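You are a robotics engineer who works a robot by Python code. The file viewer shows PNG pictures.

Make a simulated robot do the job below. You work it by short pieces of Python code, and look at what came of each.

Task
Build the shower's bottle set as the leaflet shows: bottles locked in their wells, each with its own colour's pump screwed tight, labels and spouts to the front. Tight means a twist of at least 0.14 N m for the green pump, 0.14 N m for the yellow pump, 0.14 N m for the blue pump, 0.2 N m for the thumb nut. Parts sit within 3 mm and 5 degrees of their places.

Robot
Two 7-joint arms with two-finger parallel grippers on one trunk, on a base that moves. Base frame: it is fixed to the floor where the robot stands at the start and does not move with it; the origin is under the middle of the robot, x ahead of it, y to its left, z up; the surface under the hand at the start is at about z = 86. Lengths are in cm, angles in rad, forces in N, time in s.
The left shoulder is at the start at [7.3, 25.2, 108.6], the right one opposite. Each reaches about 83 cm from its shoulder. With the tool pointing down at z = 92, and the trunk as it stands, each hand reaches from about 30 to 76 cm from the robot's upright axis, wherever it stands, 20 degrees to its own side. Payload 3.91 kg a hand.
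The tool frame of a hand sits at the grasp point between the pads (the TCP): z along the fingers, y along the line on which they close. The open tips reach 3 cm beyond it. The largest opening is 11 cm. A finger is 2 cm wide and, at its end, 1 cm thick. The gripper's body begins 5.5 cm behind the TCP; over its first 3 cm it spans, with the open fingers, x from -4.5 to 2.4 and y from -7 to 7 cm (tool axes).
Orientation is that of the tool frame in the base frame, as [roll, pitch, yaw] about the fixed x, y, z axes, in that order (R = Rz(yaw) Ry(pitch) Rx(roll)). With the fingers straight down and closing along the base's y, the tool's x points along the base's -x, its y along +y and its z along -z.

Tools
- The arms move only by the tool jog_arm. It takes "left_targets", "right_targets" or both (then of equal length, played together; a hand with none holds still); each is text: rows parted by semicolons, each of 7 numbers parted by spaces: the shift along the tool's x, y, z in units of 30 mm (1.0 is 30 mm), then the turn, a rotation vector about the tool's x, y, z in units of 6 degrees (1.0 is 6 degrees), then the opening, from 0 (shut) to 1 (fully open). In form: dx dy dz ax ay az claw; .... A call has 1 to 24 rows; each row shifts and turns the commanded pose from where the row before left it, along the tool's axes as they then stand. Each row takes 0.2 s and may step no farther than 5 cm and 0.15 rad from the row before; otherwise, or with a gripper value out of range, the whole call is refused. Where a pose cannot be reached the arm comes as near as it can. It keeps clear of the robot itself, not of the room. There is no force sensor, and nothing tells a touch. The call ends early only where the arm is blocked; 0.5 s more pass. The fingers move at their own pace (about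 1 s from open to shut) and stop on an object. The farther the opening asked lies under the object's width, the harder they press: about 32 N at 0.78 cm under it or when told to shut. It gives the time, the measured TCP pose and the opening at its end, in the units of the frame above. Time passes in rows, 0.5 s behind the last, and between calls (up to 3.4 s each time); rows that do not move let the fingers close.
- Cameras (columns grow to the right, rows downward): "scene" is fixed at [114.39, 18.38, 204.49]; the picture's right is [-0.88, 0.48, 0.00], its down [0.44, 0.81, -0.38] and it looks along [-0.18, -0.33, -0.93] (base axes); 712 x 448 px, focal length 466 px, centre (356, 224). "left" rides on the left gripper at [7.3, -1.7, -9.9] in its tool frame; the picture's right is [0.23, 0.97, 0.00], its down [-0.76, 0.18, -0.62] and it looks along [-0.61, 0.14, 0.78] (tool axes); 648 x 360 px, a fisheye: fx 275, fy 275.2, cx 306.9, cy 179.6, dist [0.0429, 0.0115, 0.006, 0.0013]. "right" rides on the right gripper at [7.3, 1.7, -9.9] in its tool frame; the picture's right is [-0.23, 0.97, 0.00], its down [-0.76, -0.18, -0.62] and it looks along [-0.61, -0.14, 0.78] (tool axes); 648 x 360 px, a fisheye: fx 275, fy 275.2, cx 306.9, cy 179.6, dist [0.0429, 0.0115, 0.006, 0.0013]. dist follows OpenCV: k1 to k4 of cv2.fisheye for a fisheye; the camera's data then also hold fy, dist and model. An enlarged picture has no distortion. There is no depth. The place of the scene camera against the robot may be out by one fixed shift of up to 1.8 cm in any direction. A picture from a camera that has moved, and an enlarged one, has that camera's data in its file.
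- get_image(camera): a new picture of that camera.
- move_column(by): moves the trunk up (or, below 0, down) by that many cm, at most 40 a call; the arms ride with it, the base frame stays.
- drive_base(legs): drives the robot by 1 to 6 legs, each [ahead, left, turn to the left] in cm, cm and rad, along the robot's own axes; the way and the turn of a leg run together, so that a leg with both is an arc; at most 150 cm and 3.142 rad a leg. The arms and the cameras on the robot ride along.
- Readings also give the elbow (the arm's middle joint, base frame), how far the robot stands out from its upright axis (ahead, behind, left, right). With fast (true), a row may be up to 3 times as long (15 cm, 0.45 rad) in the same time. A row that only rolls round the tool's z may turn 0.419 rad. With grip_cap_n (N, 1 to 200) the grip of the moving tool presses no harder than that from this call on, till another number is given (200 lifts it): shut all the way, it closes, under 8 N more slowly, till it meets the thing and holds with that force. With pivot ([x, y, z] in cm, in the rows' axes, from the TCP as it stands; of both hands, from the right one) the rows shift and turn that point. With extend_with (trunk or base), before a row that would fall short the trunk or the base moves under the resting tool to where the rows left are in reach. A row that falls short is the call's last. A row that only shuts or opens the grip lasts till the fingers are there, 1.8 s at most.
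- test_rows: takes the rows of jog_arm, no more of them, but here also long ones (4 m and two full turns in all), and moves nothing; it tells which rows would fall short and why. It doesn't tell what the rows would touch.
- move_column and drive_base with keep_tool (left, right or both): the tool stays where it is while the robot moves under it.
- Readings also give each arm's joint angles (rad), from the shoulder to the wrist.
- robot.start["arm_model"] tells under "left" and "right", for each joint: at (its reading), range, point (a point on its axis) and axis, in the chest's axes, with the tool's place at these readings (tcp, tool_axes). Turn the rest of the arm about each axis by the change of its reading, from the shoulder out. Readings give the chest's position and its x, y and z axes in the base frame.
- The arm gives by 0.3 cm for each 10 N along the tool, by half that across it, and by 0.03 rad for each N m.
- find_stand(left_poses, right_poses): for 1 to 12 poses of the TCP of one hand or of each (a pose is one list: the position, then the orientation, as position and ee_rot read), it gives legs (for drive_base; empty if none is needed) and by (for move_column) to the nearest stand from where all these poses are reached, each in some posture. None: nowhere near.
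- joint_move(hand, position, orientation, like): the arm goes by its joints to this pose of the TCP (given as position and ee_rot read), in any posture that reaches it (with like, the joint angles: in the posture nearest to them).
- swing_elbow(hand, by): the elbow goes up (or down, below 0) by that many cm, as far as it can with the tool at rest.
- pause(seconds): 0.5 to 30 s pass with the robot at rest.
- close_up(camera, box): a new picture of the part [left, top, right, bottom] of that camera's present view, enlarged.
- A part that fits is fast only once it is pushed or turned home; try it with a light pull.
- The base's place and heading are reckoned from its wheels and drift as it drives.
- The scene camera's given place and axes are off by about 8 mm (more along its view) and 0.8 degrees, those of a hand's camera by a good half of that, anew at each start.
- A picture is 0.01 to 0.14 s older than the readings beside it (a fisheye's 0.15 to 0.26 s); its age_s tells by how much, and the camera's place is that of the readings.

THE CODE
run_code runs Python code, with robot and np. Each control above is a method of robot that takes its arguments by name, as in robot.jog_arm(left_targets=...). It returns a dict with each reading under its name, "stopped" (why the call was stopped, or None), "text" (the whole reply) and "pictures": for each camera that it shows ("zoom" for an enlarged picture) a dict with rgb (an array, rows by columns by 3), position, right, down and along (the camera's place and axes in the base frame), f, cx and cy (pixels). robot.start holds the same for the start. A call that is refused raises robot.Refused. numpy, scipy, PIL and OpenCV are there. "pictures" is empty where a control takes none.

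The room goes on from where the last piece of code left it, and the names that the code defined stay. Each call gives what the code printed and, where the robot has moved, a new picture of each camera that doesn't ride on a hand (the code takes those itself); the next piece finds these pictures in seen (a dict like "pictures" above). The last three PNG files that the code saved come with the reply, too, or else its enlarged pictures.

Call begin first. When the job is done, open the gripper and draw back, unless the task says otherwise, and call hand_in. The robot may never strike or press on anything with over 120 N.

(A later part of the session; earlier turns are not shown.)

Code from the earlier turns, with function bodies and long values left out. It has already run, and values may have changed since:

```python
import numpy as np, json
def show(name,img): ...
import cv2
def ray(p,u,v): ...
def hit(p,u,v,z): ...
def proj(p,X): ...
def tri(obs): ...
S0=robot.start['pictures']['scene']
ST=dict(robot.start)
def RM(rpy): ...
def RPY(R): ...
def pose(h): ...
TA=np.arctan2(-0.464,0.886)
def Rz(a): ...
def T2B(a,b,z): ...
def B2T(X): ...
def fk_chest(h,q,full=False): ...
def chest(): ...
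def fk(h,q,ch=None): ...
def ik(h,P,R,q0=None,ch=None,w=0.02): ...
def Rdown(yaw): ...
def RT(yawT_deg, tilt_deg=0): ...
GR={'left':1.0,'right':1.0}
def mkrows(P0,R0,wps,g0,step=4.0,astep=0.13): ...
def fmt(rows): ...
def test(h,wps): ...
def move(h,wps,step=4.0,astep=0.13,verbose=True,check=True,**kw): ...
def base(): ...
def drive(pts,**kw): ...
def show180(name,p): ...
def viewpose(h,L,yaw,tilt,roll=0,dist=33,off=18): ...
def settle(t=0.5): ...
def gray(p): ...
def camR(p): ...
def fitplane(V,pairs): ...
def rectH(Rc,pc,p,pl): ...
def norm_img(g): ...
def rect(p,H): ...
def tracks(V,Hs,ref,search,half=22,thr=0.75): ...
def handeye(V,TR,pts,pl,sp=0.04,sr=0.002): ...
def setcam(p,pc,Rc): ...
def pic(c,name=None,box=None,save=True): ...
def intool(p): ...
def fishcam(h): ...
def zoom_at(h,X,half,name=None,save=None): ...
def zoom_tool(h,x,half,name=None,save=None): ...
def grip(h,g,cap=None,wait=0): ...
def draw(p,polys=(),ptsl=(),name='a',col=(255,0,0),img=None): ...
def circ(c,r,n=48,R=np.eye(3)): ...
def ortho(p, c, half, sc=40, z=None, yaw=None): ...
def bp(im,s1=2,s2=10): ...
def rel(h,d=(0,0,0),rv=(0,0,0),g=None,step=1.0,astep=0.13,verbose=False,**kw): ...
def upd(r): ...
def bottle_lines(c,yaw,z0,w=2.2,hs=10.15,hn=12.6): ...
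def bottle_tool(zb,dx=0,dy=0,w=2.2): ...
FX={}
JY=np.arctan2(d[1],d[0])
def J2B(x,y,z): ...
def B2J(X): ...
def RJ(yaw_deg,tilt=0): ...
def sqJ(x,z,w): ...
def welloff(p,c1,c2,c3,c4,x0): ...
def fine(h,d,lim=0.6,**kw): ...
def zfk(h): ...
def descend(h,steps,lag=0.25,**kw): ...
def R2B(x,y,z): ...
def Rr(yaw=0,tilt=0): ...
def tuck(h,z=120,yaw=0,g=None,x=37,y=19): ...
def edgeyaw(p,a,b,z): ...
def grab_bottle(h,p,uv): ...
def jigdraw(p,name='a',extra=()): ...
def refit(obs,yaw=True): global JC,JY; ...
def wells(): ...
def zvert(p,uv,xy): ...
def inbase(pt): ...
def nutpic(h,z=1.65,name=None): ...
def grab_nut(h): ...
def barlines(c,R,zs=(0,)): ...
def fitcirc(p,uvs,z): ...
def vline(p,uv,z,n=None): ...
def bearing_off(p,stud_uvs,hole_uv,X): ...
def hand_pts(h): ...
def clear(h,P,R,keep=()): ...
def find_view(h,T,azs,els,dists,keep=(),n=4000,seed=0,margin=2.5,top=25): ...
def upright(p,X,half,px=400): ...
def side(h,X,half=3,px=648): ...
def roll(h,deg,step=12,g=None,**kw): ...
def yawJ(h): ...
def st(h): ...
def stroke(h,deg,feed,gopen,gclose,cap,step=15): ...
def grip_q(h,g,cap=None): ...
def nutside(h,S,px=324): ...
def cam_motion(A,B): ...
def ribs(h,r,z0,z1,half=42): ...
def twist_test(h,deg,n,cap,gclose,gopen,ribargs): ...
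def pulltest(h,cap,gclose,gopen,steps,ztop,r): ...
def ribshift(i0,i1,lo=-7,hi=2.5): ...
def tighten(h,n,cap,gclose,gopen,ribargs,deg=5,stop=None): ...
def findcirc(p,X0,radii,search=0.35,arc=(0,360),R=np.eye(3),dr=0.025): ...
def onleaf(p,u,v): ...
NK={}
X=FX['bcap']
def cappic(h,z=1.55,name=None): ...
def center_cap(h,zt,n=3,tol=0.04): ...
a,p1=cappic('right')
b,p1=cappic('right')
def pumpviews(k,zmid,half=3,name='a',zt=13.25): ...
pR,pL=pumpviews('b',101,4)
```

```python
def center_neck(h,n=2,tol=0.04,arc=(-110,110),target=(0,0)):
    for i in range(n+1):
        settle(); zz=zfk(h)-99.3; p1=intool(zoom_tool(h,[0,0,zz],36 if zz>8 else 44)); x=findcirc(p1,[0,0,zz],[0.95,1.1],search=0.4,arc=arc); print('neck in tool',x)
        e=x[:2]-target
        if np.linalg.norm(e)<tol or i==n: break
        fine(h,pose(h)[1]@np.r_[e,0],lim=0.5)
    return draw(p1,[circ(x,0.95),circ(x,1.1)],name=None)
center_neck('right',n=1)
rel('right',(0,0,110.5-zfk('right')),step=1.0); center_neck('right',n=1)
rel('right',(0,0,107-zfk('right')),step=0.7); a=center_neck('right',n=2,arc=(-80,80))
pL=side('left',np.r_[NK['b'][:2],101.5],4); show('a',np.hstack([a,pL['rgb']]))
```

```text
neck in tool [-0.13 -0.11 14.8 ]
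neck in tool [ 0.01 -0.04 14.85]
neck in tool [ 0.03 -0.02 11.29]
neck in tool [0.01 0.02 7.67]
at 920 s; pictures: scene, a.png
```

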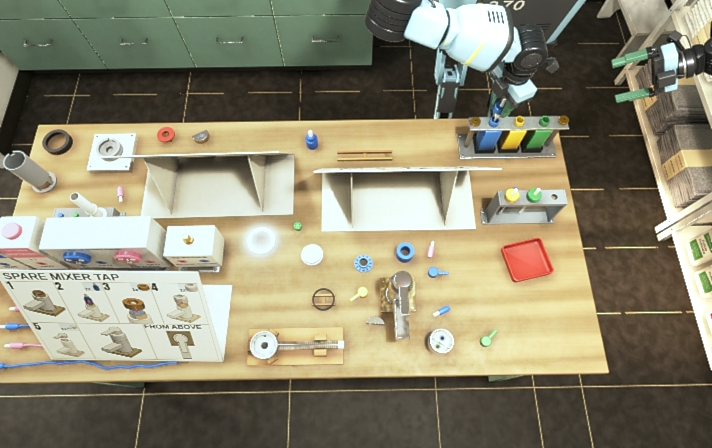

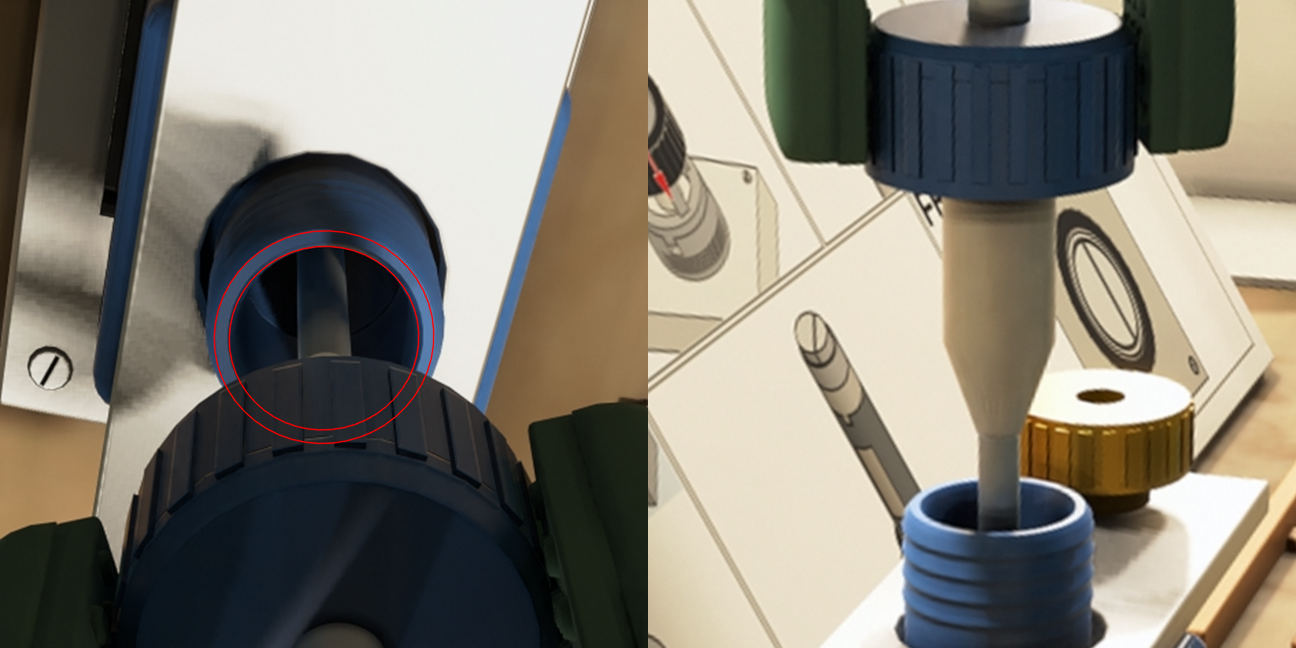

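```python
rel('right',(0,0,103.2-zfk('right')),step=0.6); settle()
s0=side('left',np.r_[NK['b'][:2],99.3],2.6,432)['rgb']
ok=descend('right',[0.3,0.2,0.2,0.2,0.2,0.2,0.2,0.15,0.15,0.15],lag=0.2); settle()
s1=side('left',np.r_[NK['b'][:2],99.3],2.6,432)['rgb']; a,_=cappic('right'); show('a',np.hstack([s0,s1,cv2.resize(a,(432,432))]))
```

```text
cmd 102.93 z 102.95 lag 0.01
cmd 102.73 z 102.68 lag -0.05
cmd 102.53 z 102.51 lag -0.02
cmd 102.33 z 102.35 lag 0.01
cmd 102.13 z 102.16 lag 0.03
cmd 101.93 z 102.12 lag 0.18
cmd 101.73 z 102.15 lag 0.42
at 926 s; pictures: scene, a.png
```

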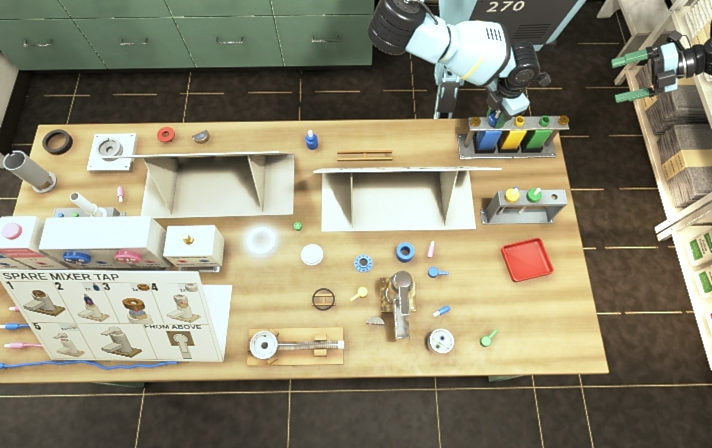

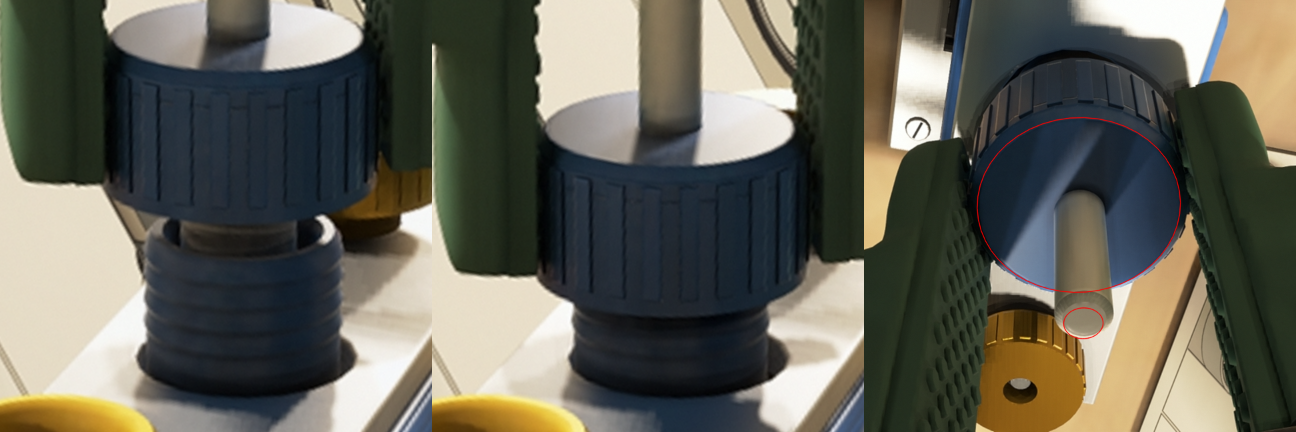

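```python
def capside(k,px=324): return side('left',np.r_[NK[k][:2],99.3],2.6,px)['rgb']
rel('right',(0,0,0.2)); st('right'); settle(); s0=capside('b',432)
roll('right',180,step=9); settle(); st('right'); s1=capside('b',432); a,_=cappic('right'); show('a',np.hstack([s0,s1,cv2.resize(a,(432,432))]))
```

```text
right J [  6.78   0.05 102.15] z 102.12 yaw 24.71 q7 -0.380 w 3.21
right J [  6.75  -0.01 101.97] z 101.95 yaw -155.42 q7 2.742 w 3.21
at 932 s; pictures: scene, a.png
```

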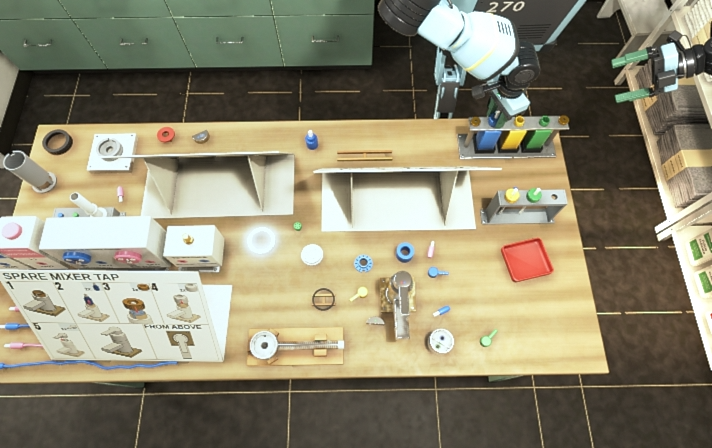

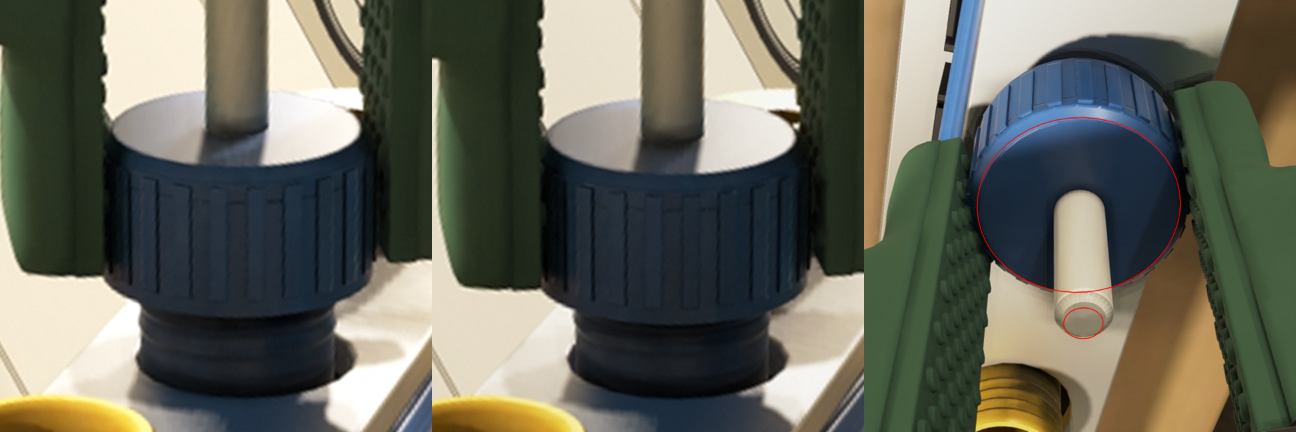

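```python
def screw(h,deg,pitch,step=8):
    n=int(np.ceil(abs(deg)/step)); rows=[[0,0,pitch*deg/360/n/3,0,0,deg/n/6,GR[h]]]*n
    for i in range(0,n,24):
        r=upd(robot.jog_arm(**{h+'_targets':fmt(rows[i:i+24])}))
        if r['stopped'] or 'short' in r['text']:
            print('STOPPED',r['stopped']); print(r['text']); raise RuntimeError('stopped')
RC=(1.66,2.0,2.9,55)
grip_q('right',4.2/11); rel('right',(0,0,0.1)); roll('right',-312,step=22); st('right')
grip_q('right',2.7/11,7); rel('right',(0,0,-0.1)); settle(); r0=ribs('right',*RC)
screw('right',132,0.25); settle(); s0=capside('b',432); st('right'); r1=ribs('right',*RC)
screw('right',180,0.25); settle(); s1=capside('b',432); st('right'); r2=ribs('right',*RC)
print(ribshift(r0,r1),ribshift(r1,r2))
a,_=cappic('right'); show('a',np.hstack([s0,s1,cv2.resize(a,(432,432))]))
```

```text
right J [  6.92  -0.04 102.08] z 102.02 yaw 157.19 q7 -2.684 w 4.24
right J [  6.81  -0.02 101.78] z 101.80 yaw 24.83 q7 -0.375 w 3.27
right J [  6.8   -0.09 101.62] z 101.63 yaw -155.65 q7 2.749 w 3.27
(np.float64(-0.25), np.float64(0.804646975775092)) (np.float64(-0.75), np.float64(0.8497655073954158))
at 948 s; pictures: scene, a.png
```

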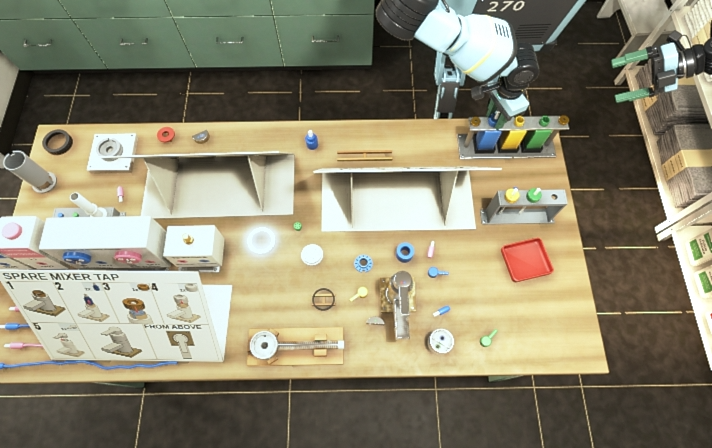

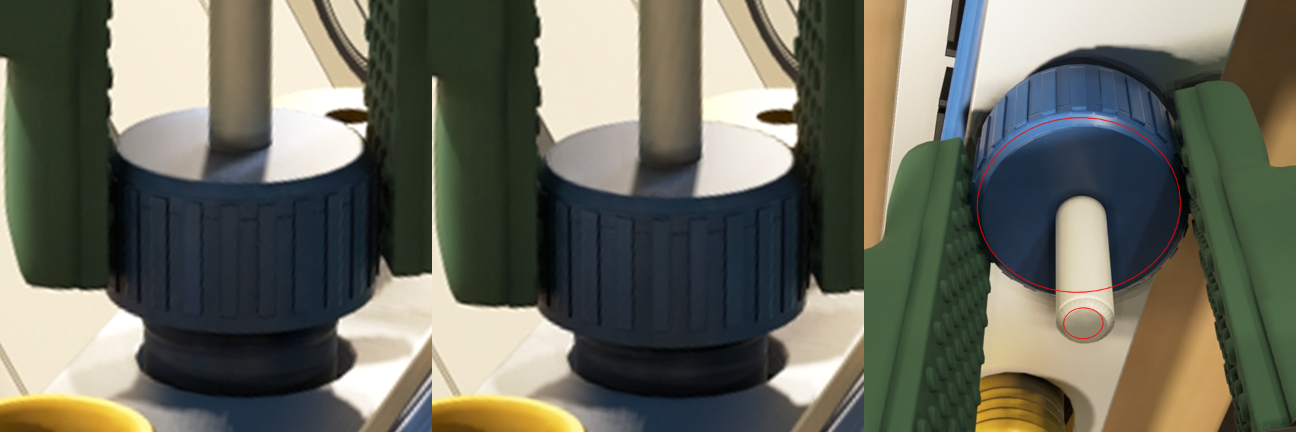

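```python
def run_down(h,k,ztop,n,cap=6):
    ims=[]
    for i in range(n):
        grip_q(h,4.2/11); q7=ST[h+'_joint angles'][6]; roll(h,-np.degrees(q7+2.68),step=22)
        rel(h,(0,0,max(ztop+1.62,101.25)-zfk(h))); center_cap(h,ztop,n=2,tol=0.06)
        grip_q(h,2.7/11,cap); y=yawJ(h)%360; screw(h,y-25,0.3); settle(); s0=capside(k)
        screw(h,170,0.3); settle(); r1=ribs(h,*RC); roll(h,5,step=2.5); settle(); r2=ribs(h,*RC); roll(h,5,step=2.5); settle(); r3=ribs(h,*RC)
        s=ribshift(r1,r2)[0]+ribshift(r2,r3)[0]; st(h); print('slip in last 10 deg',s); ims.append(np.vstack([s0,capside(k)])); ztop-=0.26
        if s<-2: break
    return ims
ims=run_down('right','b',100.25,4); show('a',np.hstack(ims))
```

```text
cap in tool [-0.1  -0.01  1.57]
cap in tool [0.01 0.03 1.63]
right J [  6.57   0.02 101.56] z 101.54 yaw -155.02 q7 2.735 w 3.20
slip in last 10 deg 0.0
cap in tool [0.04 0.04 1.57]
right J [  6.86   0.01 101.15] z 101.17 yaw -155.14 q7 2.752 w 3.23
slip in last 10 deg -10.25
at 986 s; pictures: scene, a.png
```

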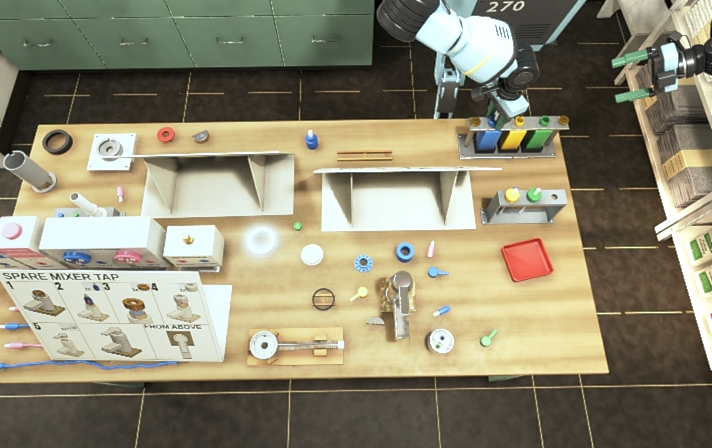

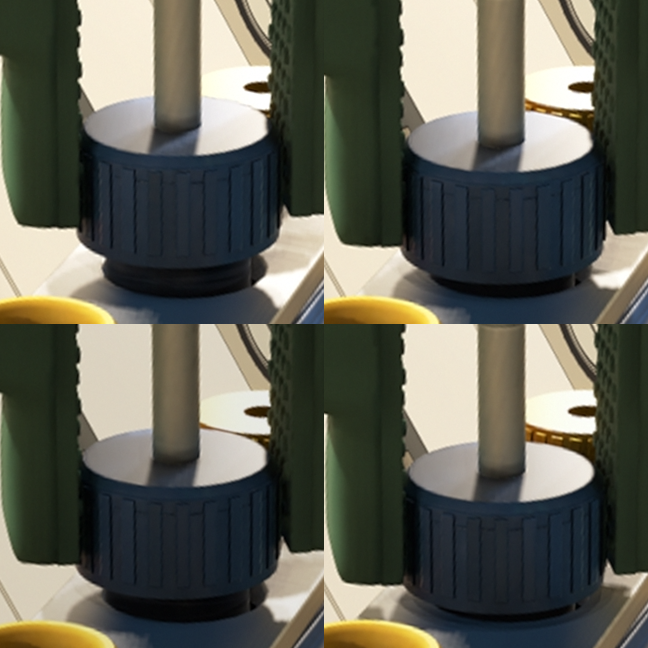

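```python
def tighten_cap(h,k,ztop=99.73):
    grip_q(h,4.2/11); q7=ST[h+'_joint angles'][6]; roll(h,-np.degrees(q7+2.68),step=22); roll(h,3,step=3)
    rel(h,(0,0,ztop+1.55-zfk(h))); center_cap(h,ztop,n=2,tol=0.05)
    i1=tighten(h,14,12,2.6/11,4.2/11,RC,stop=7)
    i2=tighten(h,20,19,2.4/11,4.2/11,RC,stop=8)
    i3=tighten(h,12,11,2.6/11,4.2/11,RC); st(h)
    show('a',np.hstack([i2,i3,capside(k)]))
tighten_cap('right','b')
```

```text
cap in tool [0.   0.06 1.53]
cap in tool [-0.04 -0.03  1.53]
cap 12 part turned [4.5, 4.25, 0.5, 0.25, 0.0, -0.25, 0.5, -0.25] sum 9.5 
 lag mrad [3, 11, 3, 5, 5, -1, 10, 6] 
 w [3.23, 3.23, 3.23, 3.25, 3.23, 3.2, 3.21, 3.21]
cap 19 part turned [0.5, 0.5, 0.75, -0.25, 0.0, 0.0, 0.75, -1.25] sum 1.0 
 lag mrad [12, 13, 14, 16, 15, 11, 13, 15] 
 w [3.23, 3.19, 3.2, 3.23, 3.24, 3.19, 3.19, 3.21]
cap 11 part turned [0.75, 0.0, 0.0, -0.25, 0.75, 0.5, 0.0, 0.75, -0.75, 0.25, 0.25, 0.0] sum 2.25 
 lag mrad [7, 8, 1, 6, 4, 7, 7, 4, 7, 1, 7, 3] 
 w [3.25, 3.23, 3.18, 3.21, 3.24, 3.25, 3.24, 3.21, 3.22, 3.23, 3.26, 3.19]
right J [  6.86   0.01 101.27] z 101.31 yaw 13.25 q7 -0.171 w 4.20
at 1034 s; pictures: scene, a.png
```

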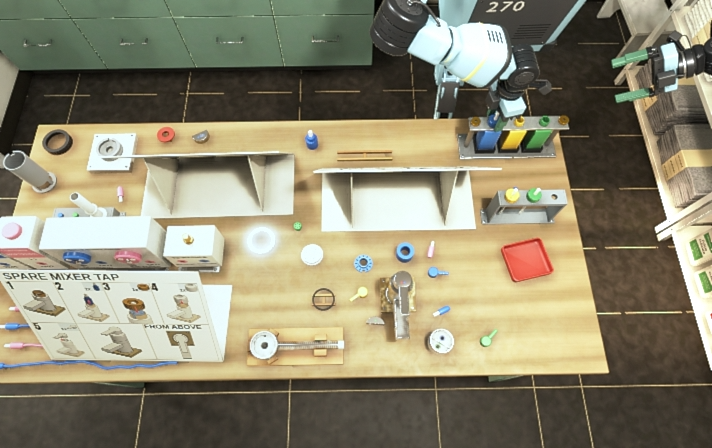

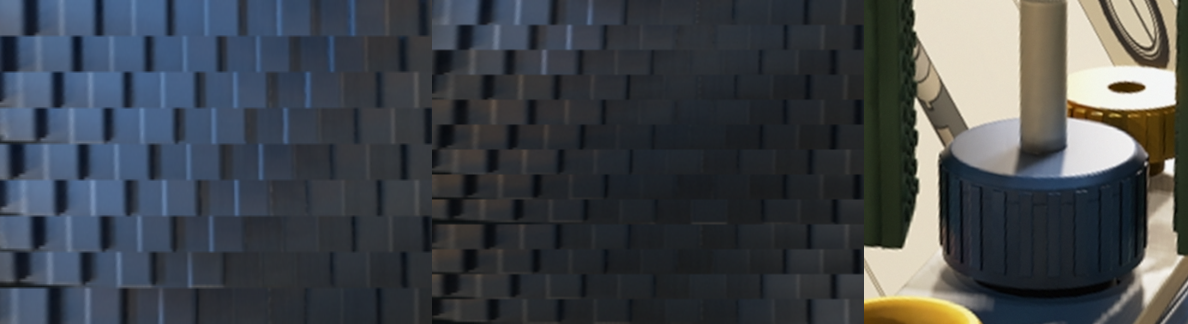

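```python
def center_b(h,z,radii,held,n=2,tol=0.04,arc=None,half=52,search=0.45):
    # horizontal circle at height z; bring the tool point 'held' onto its vertical axis
    for i in range(n+1):
        settle(); P,R=pose(h); H=P+R@held; p=zoom_at(h,np.r_[H[:2],z],half); P,R=p['tcp']; H=P+R@held
        a0=np.degrees(np.arctan2(R[1,0],R[0,0])); X=findcirc(p,np.r_[H[:2],z],radii,search=search,arc=(0,360) if arc is None else (a0-arc,a0+arc))
        e=(X-H)[:2]; print('offset J',(Rz(-JY)@np.r_[e,0])[:2],'z %.2f'%zfk(h))
        if np.linalg.norm(e)<tol or i==n: break
        fine(h,np.r_[e,0],lim=0.65)
    return draw(p,[circ(X,r) for r in radii],name=None)
rel('right',(0,0,9),step=2); HP=np.array([0,0,2.3]); Rt20=RJ(0,20); X=FX['ycap']
P=np.r_[X[:2],99.75]-Rt20@HP; print(B2T(P))
move('right',[(T2B(17,20,112),RJ(0,10),0.48),(P+[0,0,9]+Rz(TA)@[-3,0,0],Rt20,0.48)],step=3); settle()
c=proj(S0,P+[0,0,15]); pS=pic('scene','b',[c[0]-70,c[1]-44,c[0]+70,c[1]+44])
pL=side('left',T2B(24,31,114),14); show('a',pL['rgb'])
```

```text
[ 20.55  32.11 101.91]
right T [ 17.51  32.35 111.04] err [0.08 0.23 0.13] rot [ 0.01  0.2  -0.24] w 5.28 q [2.068, -0.169, -2.014, 0.7, -1.269, 1.724, -0.763]
at 1038 s; pictures: scene, b.png, a.png
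```

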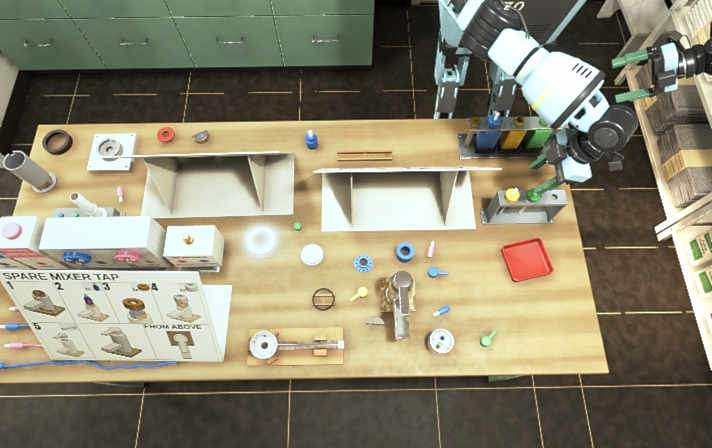

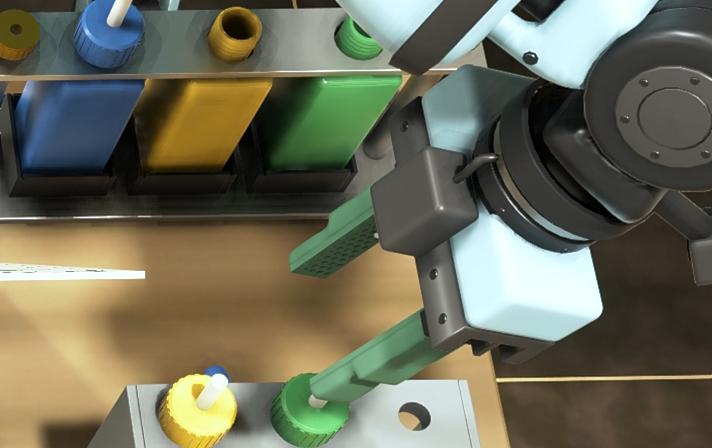

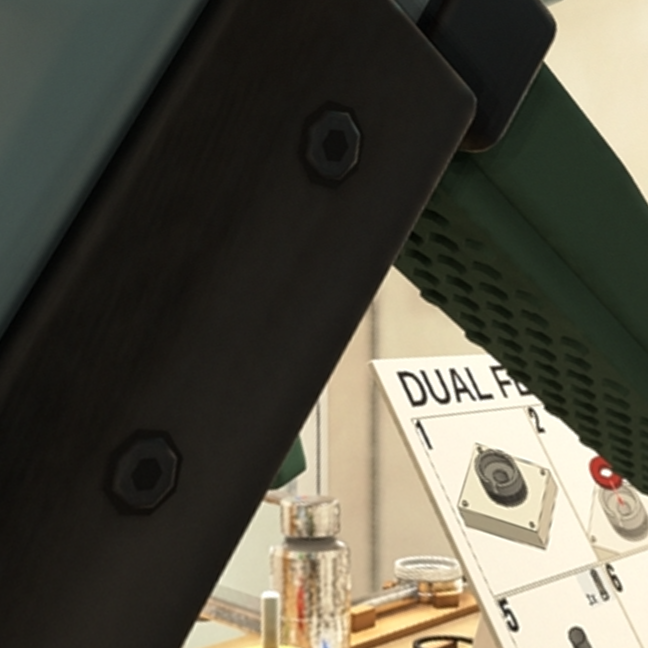

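```python
print(test('right',[(P,Rt20),(P+[0,0,12.3],Rt20)]))
move('right',[(P+[0,0,6],Rt20),(P+[0,0,3.2],Rt20)],step=2)
center_b('right',100.2,[1.52],HP,n=1)
rel('right',(0,0,101.93-zfk('right')),g=4.6/11,verbose=True)
a=center_b('right',100.2,[1.52],HP,n=2)
grip('right',3.65/11); grip('right',3.0/11,cap=5); grip('right',2.6/11,cap=10); settle()
assert ST['right_grip_width']>3.1
rel('right',(0,0,2),step=0.7,verbose=True); settle()
pp=zoom_tool('right',[0,0,1.2],62); Pt,Rt=pp['tcp']; H=Pt+Rt@HP
b=draw(pp,[circ(H+[0,0,0.43],1.52),circ(H+[0,0,3.13],0.25)],name=None); show('a',np.hstack([a,b]))
```

```text
every row is in reach
right T [ 20.61  32.   105.04] err [-0.   -0.12 -0.07] rot [0.03 0.12 0.06] w 5.28 q [2.016, -0.061, -2.082, 0.885, -1.288, 1.587, -0.695]
offset J [0.04 0.09] z 105.05
offset J [ 0.12 -0.03] z 105.11
right T [ 20.74  32.03 101.84] w 4.68
offset J [ 0.1  -0.01] z 101.82
offset J [0. 0.] z 101.90
right width 3.81
right width 3.28
right width 3.23
right T [ 20.79  32.06 103.77] w 3.23
at 1048 s; pictures: scene, a.png
```

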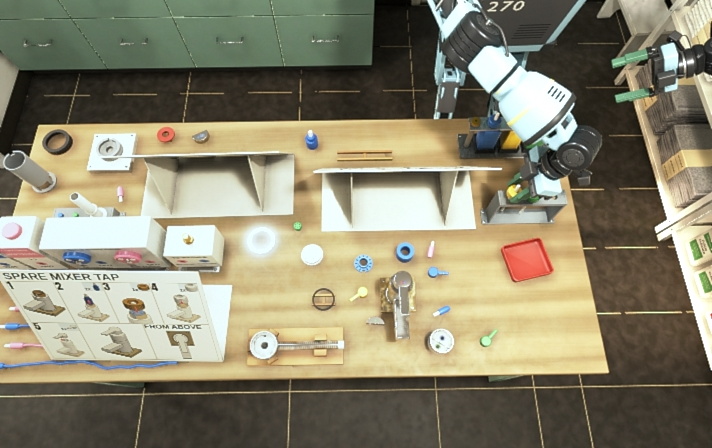

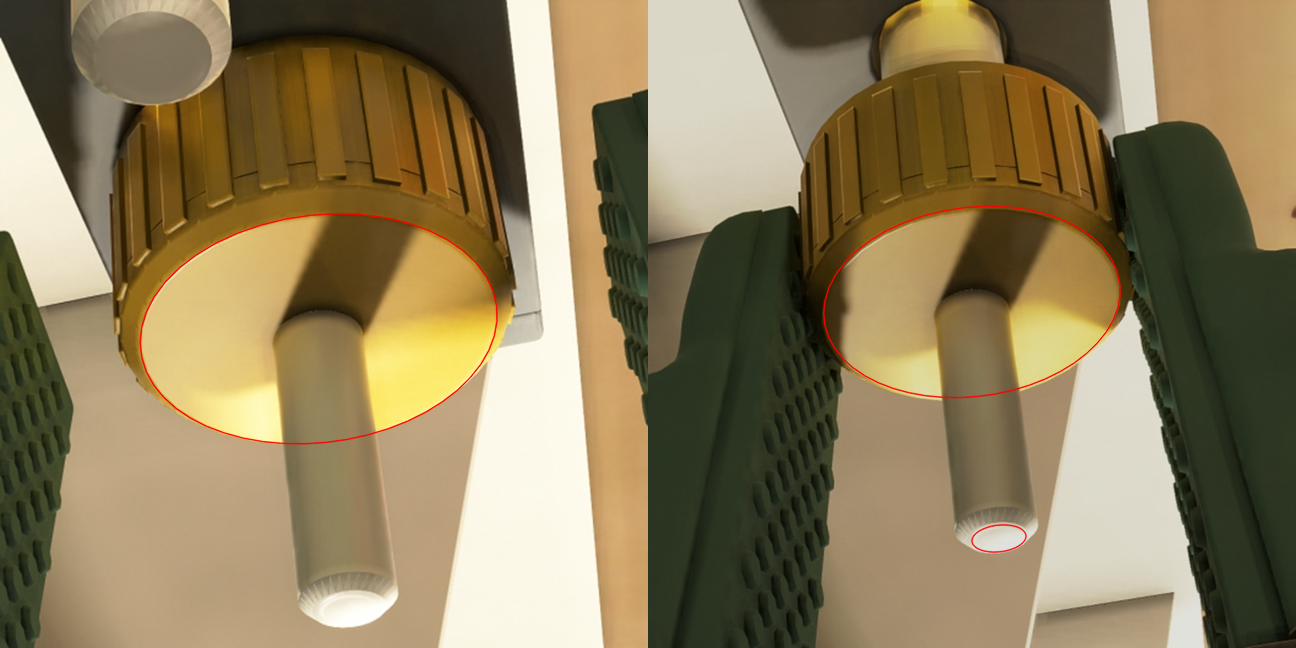

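```python
rel('right',(0,0,114.2-zfk('right')),step=1.2,verbose=True)
R1=RJ(25,20); P=np.r_[NK['y'][:2],0]-R1@HP; P[2]=0
move('right',[(T2B(18,24,116.5),RJ(5,20)),(P+[0,0,116.5],R1),(P+[0,0,114.3],R1)],step=2.5)
a=center_b('right',99.3,[0.95,1.1],HP,n=1,arc=110,half=36)
pL=side('left',np.r_[NK['y'][:2],101.5],4); show('a',np.hstack([a,pL['rgb']]))
```

```text
right T [ 20.81  32.12 114.29] w 3.23
right T [ 14.42   9.56 114.2 ] err [-0.12  0.02 -0.1 ] rot [ 0.07 -0.23 -0.26] w 3.23 q [2.346, 0.052, -1.829, 1.84, -1.194, 1.574, -0.328]
offset J [ 0.06 -0.04] z 114.23
offset J [ 0.06 -0.06] z 114.28
at 1054 s; pictures: scene, a.png
```

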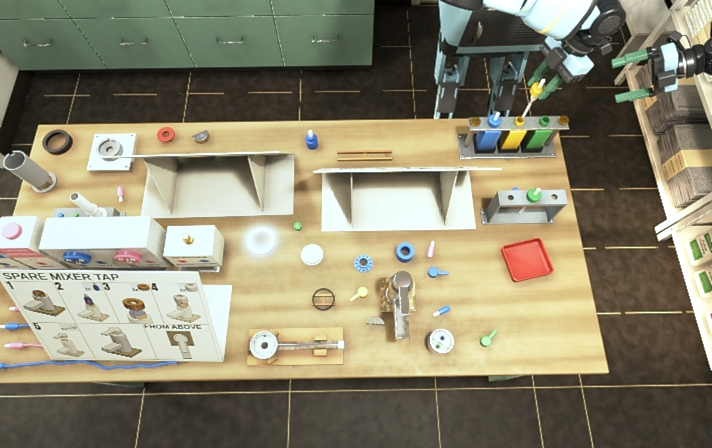

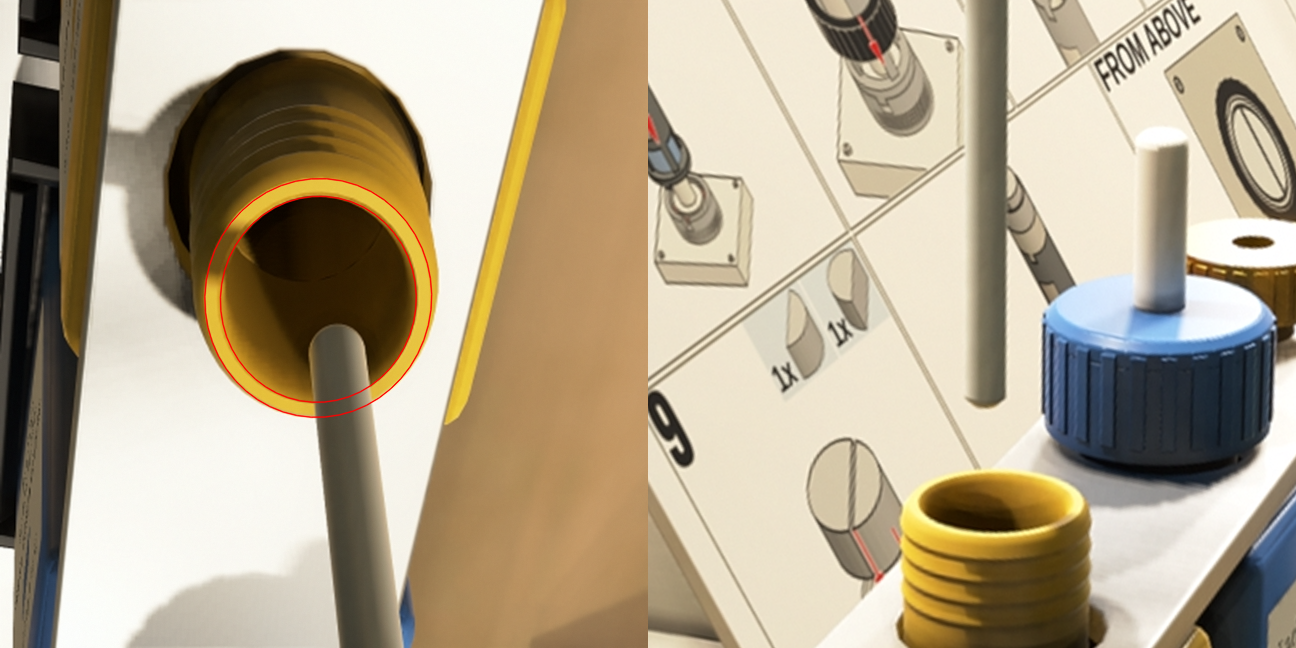

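```python
rel('right',(0,0,110.5-zfk('right')),step=1.0); center_b('right',99.3,[0.95,1.1],HP,n=1,arc=110,half=36)
rel('right',(0,0,106-zfk('right')),step=0.7); a=center_b('right',99.3,[0.95,1.1],HP,n=2,arc=90,half=44)
rel('right',(0,0,103.4-zfk('right')),step=0.6); settle(); s0=capside('y',432)
ok=descend('right',[0.3,0.2,0.2,0.2,0.15,0.15,0.15,0.15,0.1],lag=0.16); settle()
s1=capside('y',432); show('a',np.hstack([cv2.resize(a,(432,432)),s0,s1]))
```

```text
offset J [0.07 0.02] z 110.39
offset J [0.07 0.01] z 110.40
offset J [0.14 0.01] z 105.95
offset J [-0.1  -0.09] z 105.96
offset J [0.05 0.02] z 105.95
cmd 103.01 z 103.03 lag 0.02
cmd 102.81 z 102.89 lag 0.08
cmd 102.61 z 102.64 lag 0.03
cmd 102.41 z 102.55 lag 0.14
cmd 102.26 z 102.46 lag 0.20
at 1066 s; pictures: scene, a.png
```

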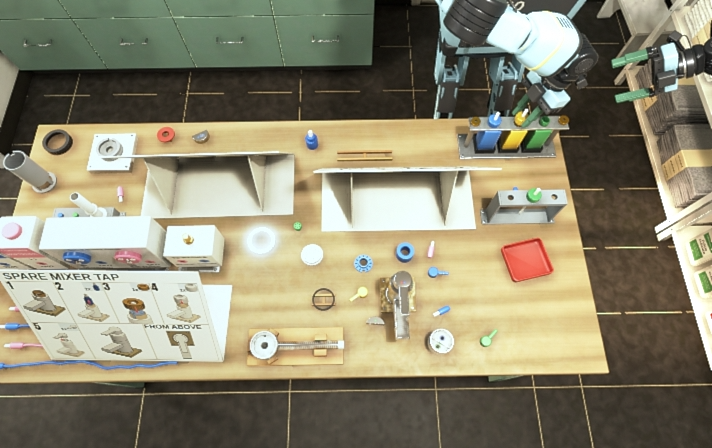

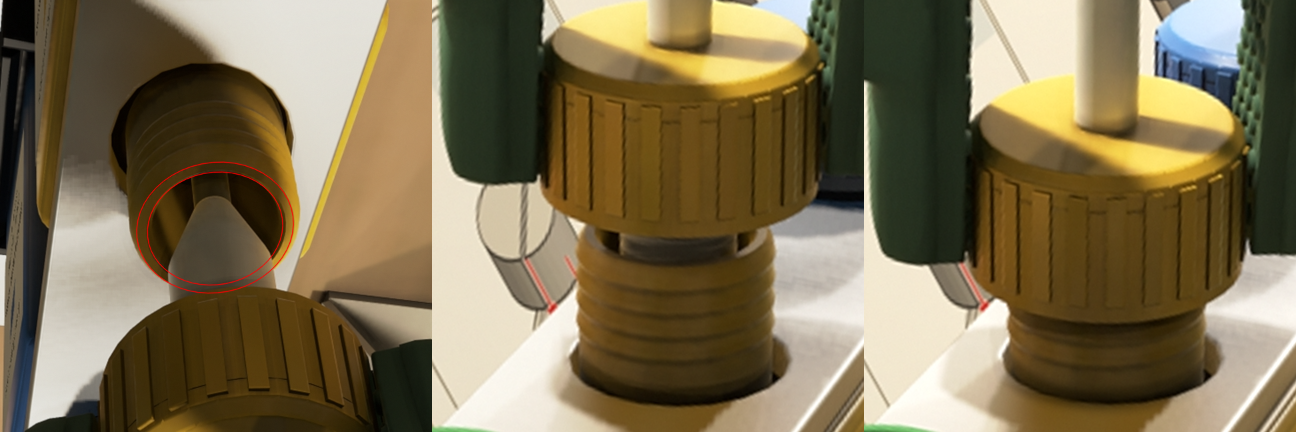

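```python
rel('right',(0,0,0.18)); grip('right',4.4/11); rel('right',(0,0,0.5))
P,R=pose('right'); H=P+R@HP
move('right',[(np.r_[H[:2],102.6],RJ(25))],step=0.5,astep=0.06); settle()
s0=capside('y'); center_cap('right',100.6,n=2,tol=0.06); a,_=cappic('right',z=zfk('right')-100.6)
show('b',np.hstack([s0,cv2.resize(a,(324,324))]))
ims=run_down('right','y',100.6,5); show('a',np.hstack(ims))
```

```text
right width 4.47
right T [ 15.23   9.68 102.71] err [ 0.04 -0.06  0.11] rot [-0.14  0.07  0.11] w 4.47 q [2.114, 0.232, -1.936, 1.969, -1.389, 1.194, -0.34]
cap in tool [ 0.25 -0.13  2.08]
cap in tool [-0.26  0.13  2.02]
cap in tool [-0.14 -0.15  1.58]
cap in tool [0.01 0.01 1.58]
right J [ -0.09  -0.04 101.84] z 101.87 yaw -155.42 q7 2.742 w 3.26
slip in last 10 deg 0.0
cap in tool [-0.02 -0.07  1.71]
cap in tool [0.06 0.03 1.63]
right J [ -0.09  -0.07 101.68] z 101.70 yaw -155.02 q7 2.731 w 3.23
slip in last 10 deg 0.0
cap in tool [0.06 0.05 1.62]
cap in tool [ 0.01 -0.03  1.63]
right J [ -0.09  -0.06 101.44] z 101.42 yaw -155.08 q7 2.751 w 3.23
slip in last 10 deg 0.0
cap in tool [-0.06 -0.02  1.67]
cap in tool [-0.06 -0.02  1.67]
right J [  0.04  -0.12 101.12] z 101.06 yaw -155.02 q7 2.754 w 3.24
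slip in last 10 deg -10.0
at 1147 s; pictures: scene, b.png, a.png
```

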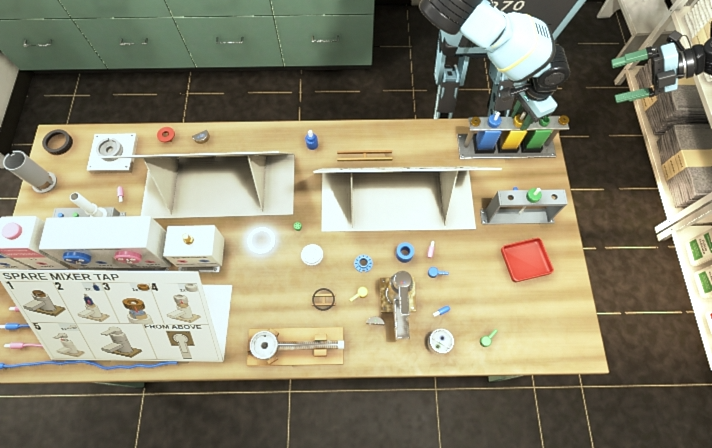

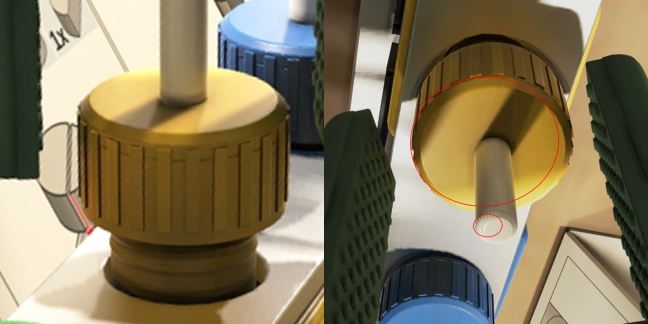

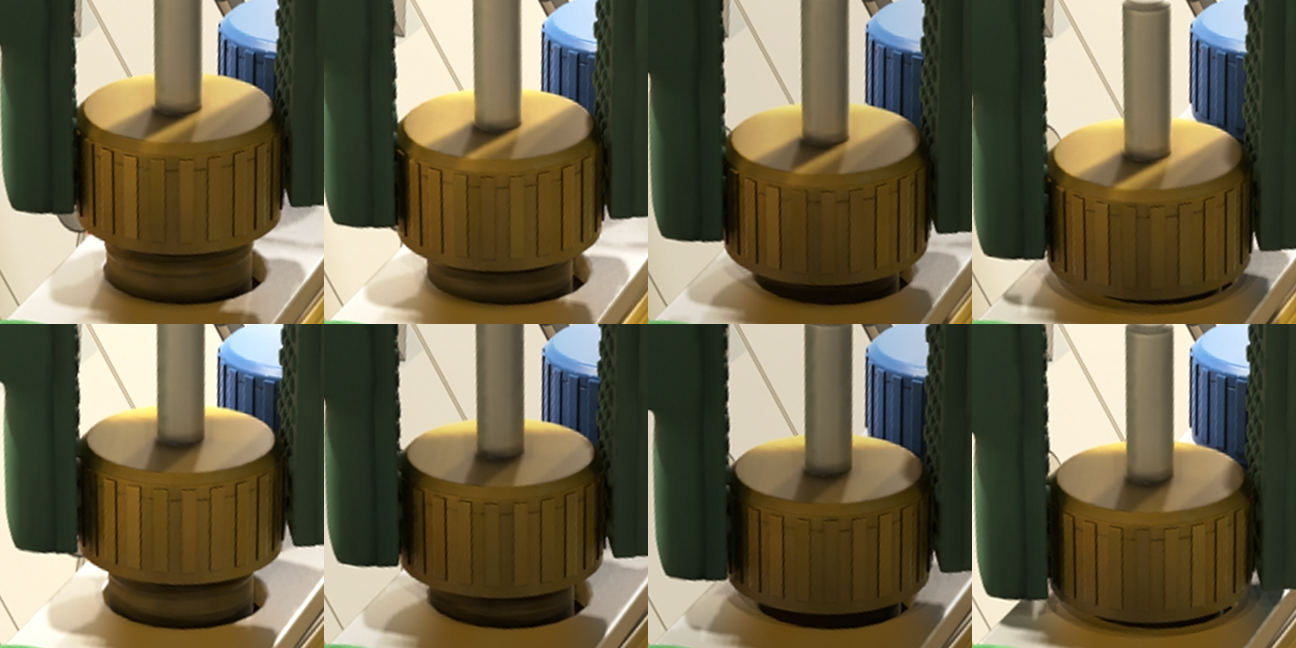

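```python
tighten_cap('right','y')
rel('right',(0,0,9),step=2); X=FX['gcap']
move('right',[(T2B(15,22,111),RJ(0),0.48),(np.r_[X[:2],110],RJ(0),0.48),(np.r_[X[:2],105],RJ(0),0.48)],step=3)
center_cap('right',100.2,n=2); a,_=cappic('right',z=zfk('right')-100.2,name='b')
```

```text
cap in tool [ 0.11 -0.01  1.5 ]
cap in tool [-0.04 -0.02  1.51]
cap 12 part turned [4.5, 3.75, 1.75, -0.5, -0.25, 0.0, 0.25, -0.25] sum 9.25 
 lag mrad [9, 9, 9, 10, 7, 4, 8, 8] 
 w [3.21, 3.22, 3.24, 3.25, 3.2, 3.21, 3.19, 3.25]
cap 19 part turned [1.25, 0.0, 1.0, -0.25, -0.5, 0.25, 1.0, -1.25] sum 1.5 
 lag mrad [11, 9, 20, 15, 9, 12, 11, 15] 
 w [3.2, 3.19, 3.19, 3.24, 3.23, 3.2, 3.2, 3.19]
cap 11 part turned [0.75, -0.25, 0.25, 0.25, 0.5, 0.25, 0.0, -0.25, 0.5, 0.0, 0.25, 0.0] sum 2.25 
 lag mrad [7, 4, 5, 7, 7, 4, 2, 3, 7, 2, 6, 3] 
 w [3.24, 3.25, 3.21, 3.23, 3.26, 3.25, 3.23, 3.19, 3.23, 3.21, 3.23, 3.18]
right J [  0.04   0.05 101.27] z 101.25 yaw 13.25 q7 -0.119 w 4.20
right T [ 15.94  32.28 105.02] err [ 0.03 -0.02  0.02] rot [-0.08 -0.09  0.08] w 5.3 q [1.95, 0.019, -1.883, 0.923, -1.264, 1.422, -0.693]
cap in tool [ 0.04 -0.07  4.8 ]
cap in tool [ 0.02 -0.06  4.8 ]
at 1201 s; pictures: scene, a.png, b.png
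```

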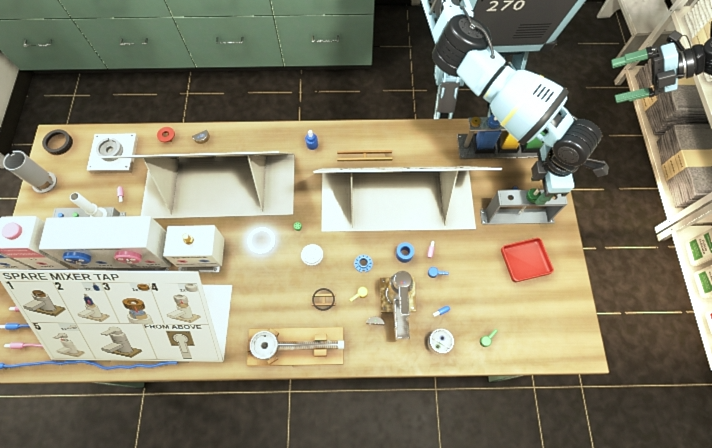

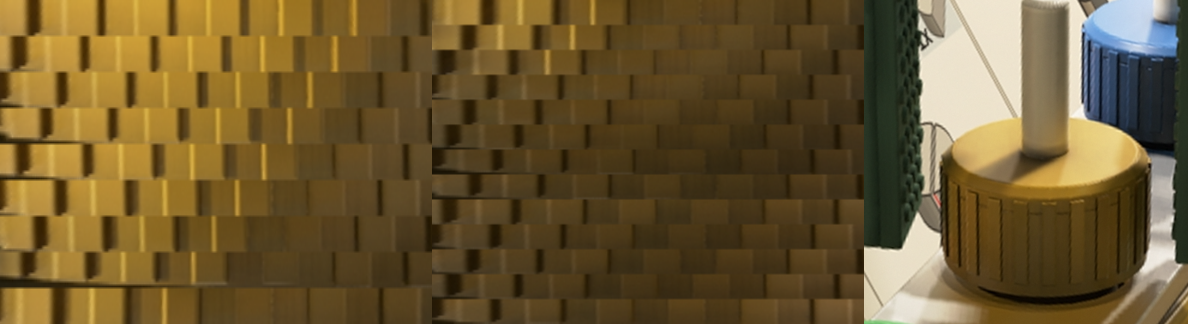

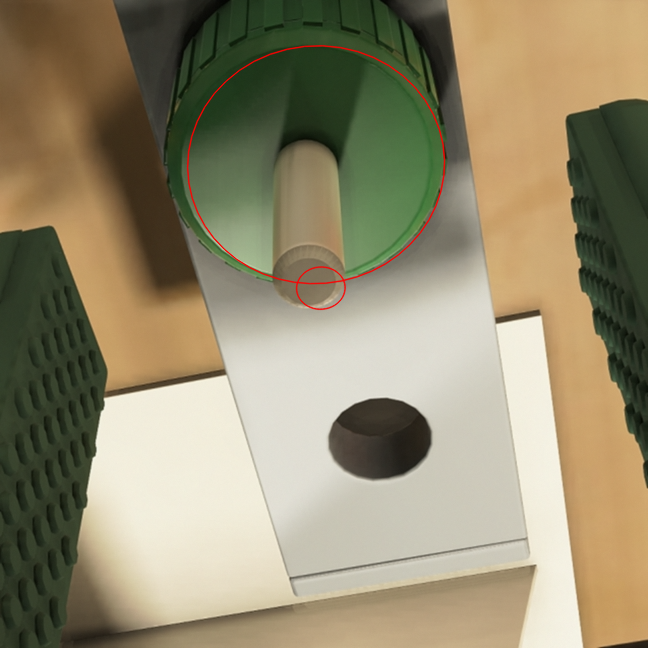

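```python
rel('left',Rz(TA)@[-3,-1,0],step=2)
rel('right',(0,0,101.75-zfk('right')),g=4.6/11,verbose=True)
center_cap('right',100.2)
grip('right',3.65/11); grip('right',3.0/11,cap=5); grip('right',2.6/11,cap=10); settle()
assert ST['right_grip_width']>3.1
rel('right',(0,0,114-zfk('right')),step=1.2,verbose=True); settle(); b,p1=cappic('right')
move('right',[(T2B(13,24,116.5),RJ(10)),(np.r_[NK['g'][:2],116.5],RJ(25)),(np.r_[NK['g'][:2],114.2],RJ(25))],step=2.5)
a=center_neck('right',n=1); pL=side('left',np.r_[NK['g'][:2],101.5],4,432)
show('a',np.hstack([cv2.resize(b,(432,432)),cv2.resize(a,(432,432)),pL['rgb']]))
```

```text
right T [ 15.85  32.44 101.82] w 4.67
cap in tool [-0.06 -0.12  1.55]
cap in tool [-0.01  0.    1.53]
right width 3.8
right width 3.26
right width 3.24
right T [ 15.83  32.31 114.21] w 3.24
right T [  8.32   9.99 114.1 ] err [-0.1  -0.12 -0.1 ] rot [-0.12 -0.45 -0.12] w 3.24 q [2.238, 0.075, -1.726, 1.733, -1.159, 1.4, -0.391]
neck in tool [-0.01  0.01 14.87]
at 1214 s; pictures: scene, a.png
```

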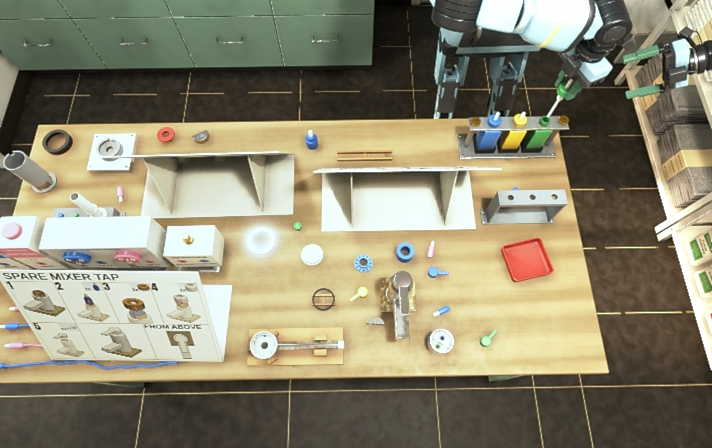

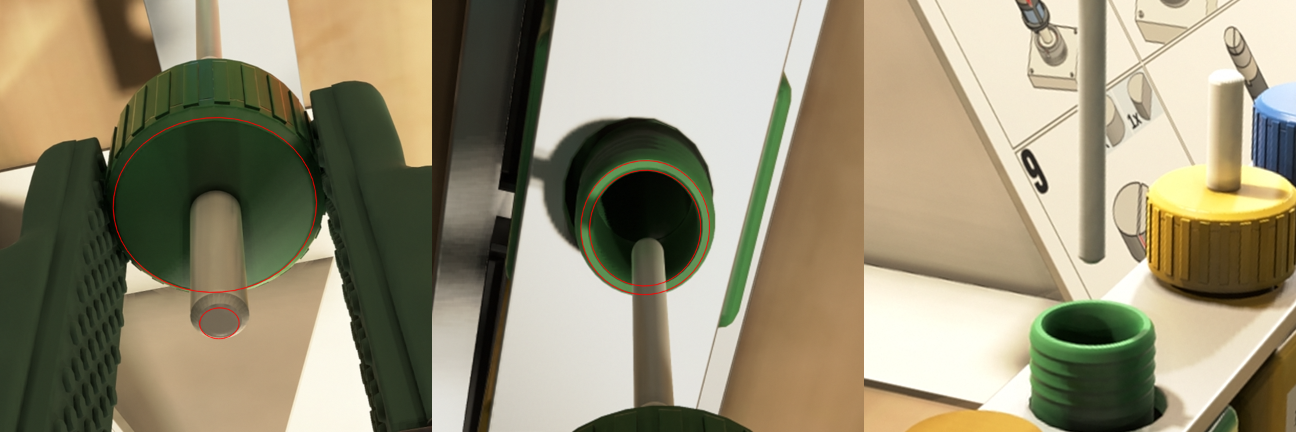

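```python
rel('right',(0,0,110.5-zfk('right')),step=1.0); center_neck('right',n=1)
rel('right',(0,0,107-zfk('right')),step=0.7); a=center_neck('right',n=2,arc=(-80,80))
rel('right',(0,0,103.2-zfk('right')),step=0.6); settle(); s0=capside('g',432)
ok=descend('right',[0.3,0.2,0.2,0.2,0.15,0.15,0.15,0.1],lag=0.16); settle()
s1=capside('g',432); show('a',np.hstack([cv2.resize(a,(432,432)),s0,s1]))
```

```text
neck in tool [ 0.04  0.01 11.11]
neck in tool [-0.03 -0.01  7.73]
cmd 102.83 z 102.81 lag -0.02
cmd 102.63 z 102.64 lag 0.01
cmd 102.43 z 102.46 lag 0.02
cmd 102.23 z 102.20 lag -0.03
cmd 102.08 z 102.12 lag 0.04
cmd 101.93 z 102.13 lag 0.19
at 1224 s; pictures: scene, a.png
```

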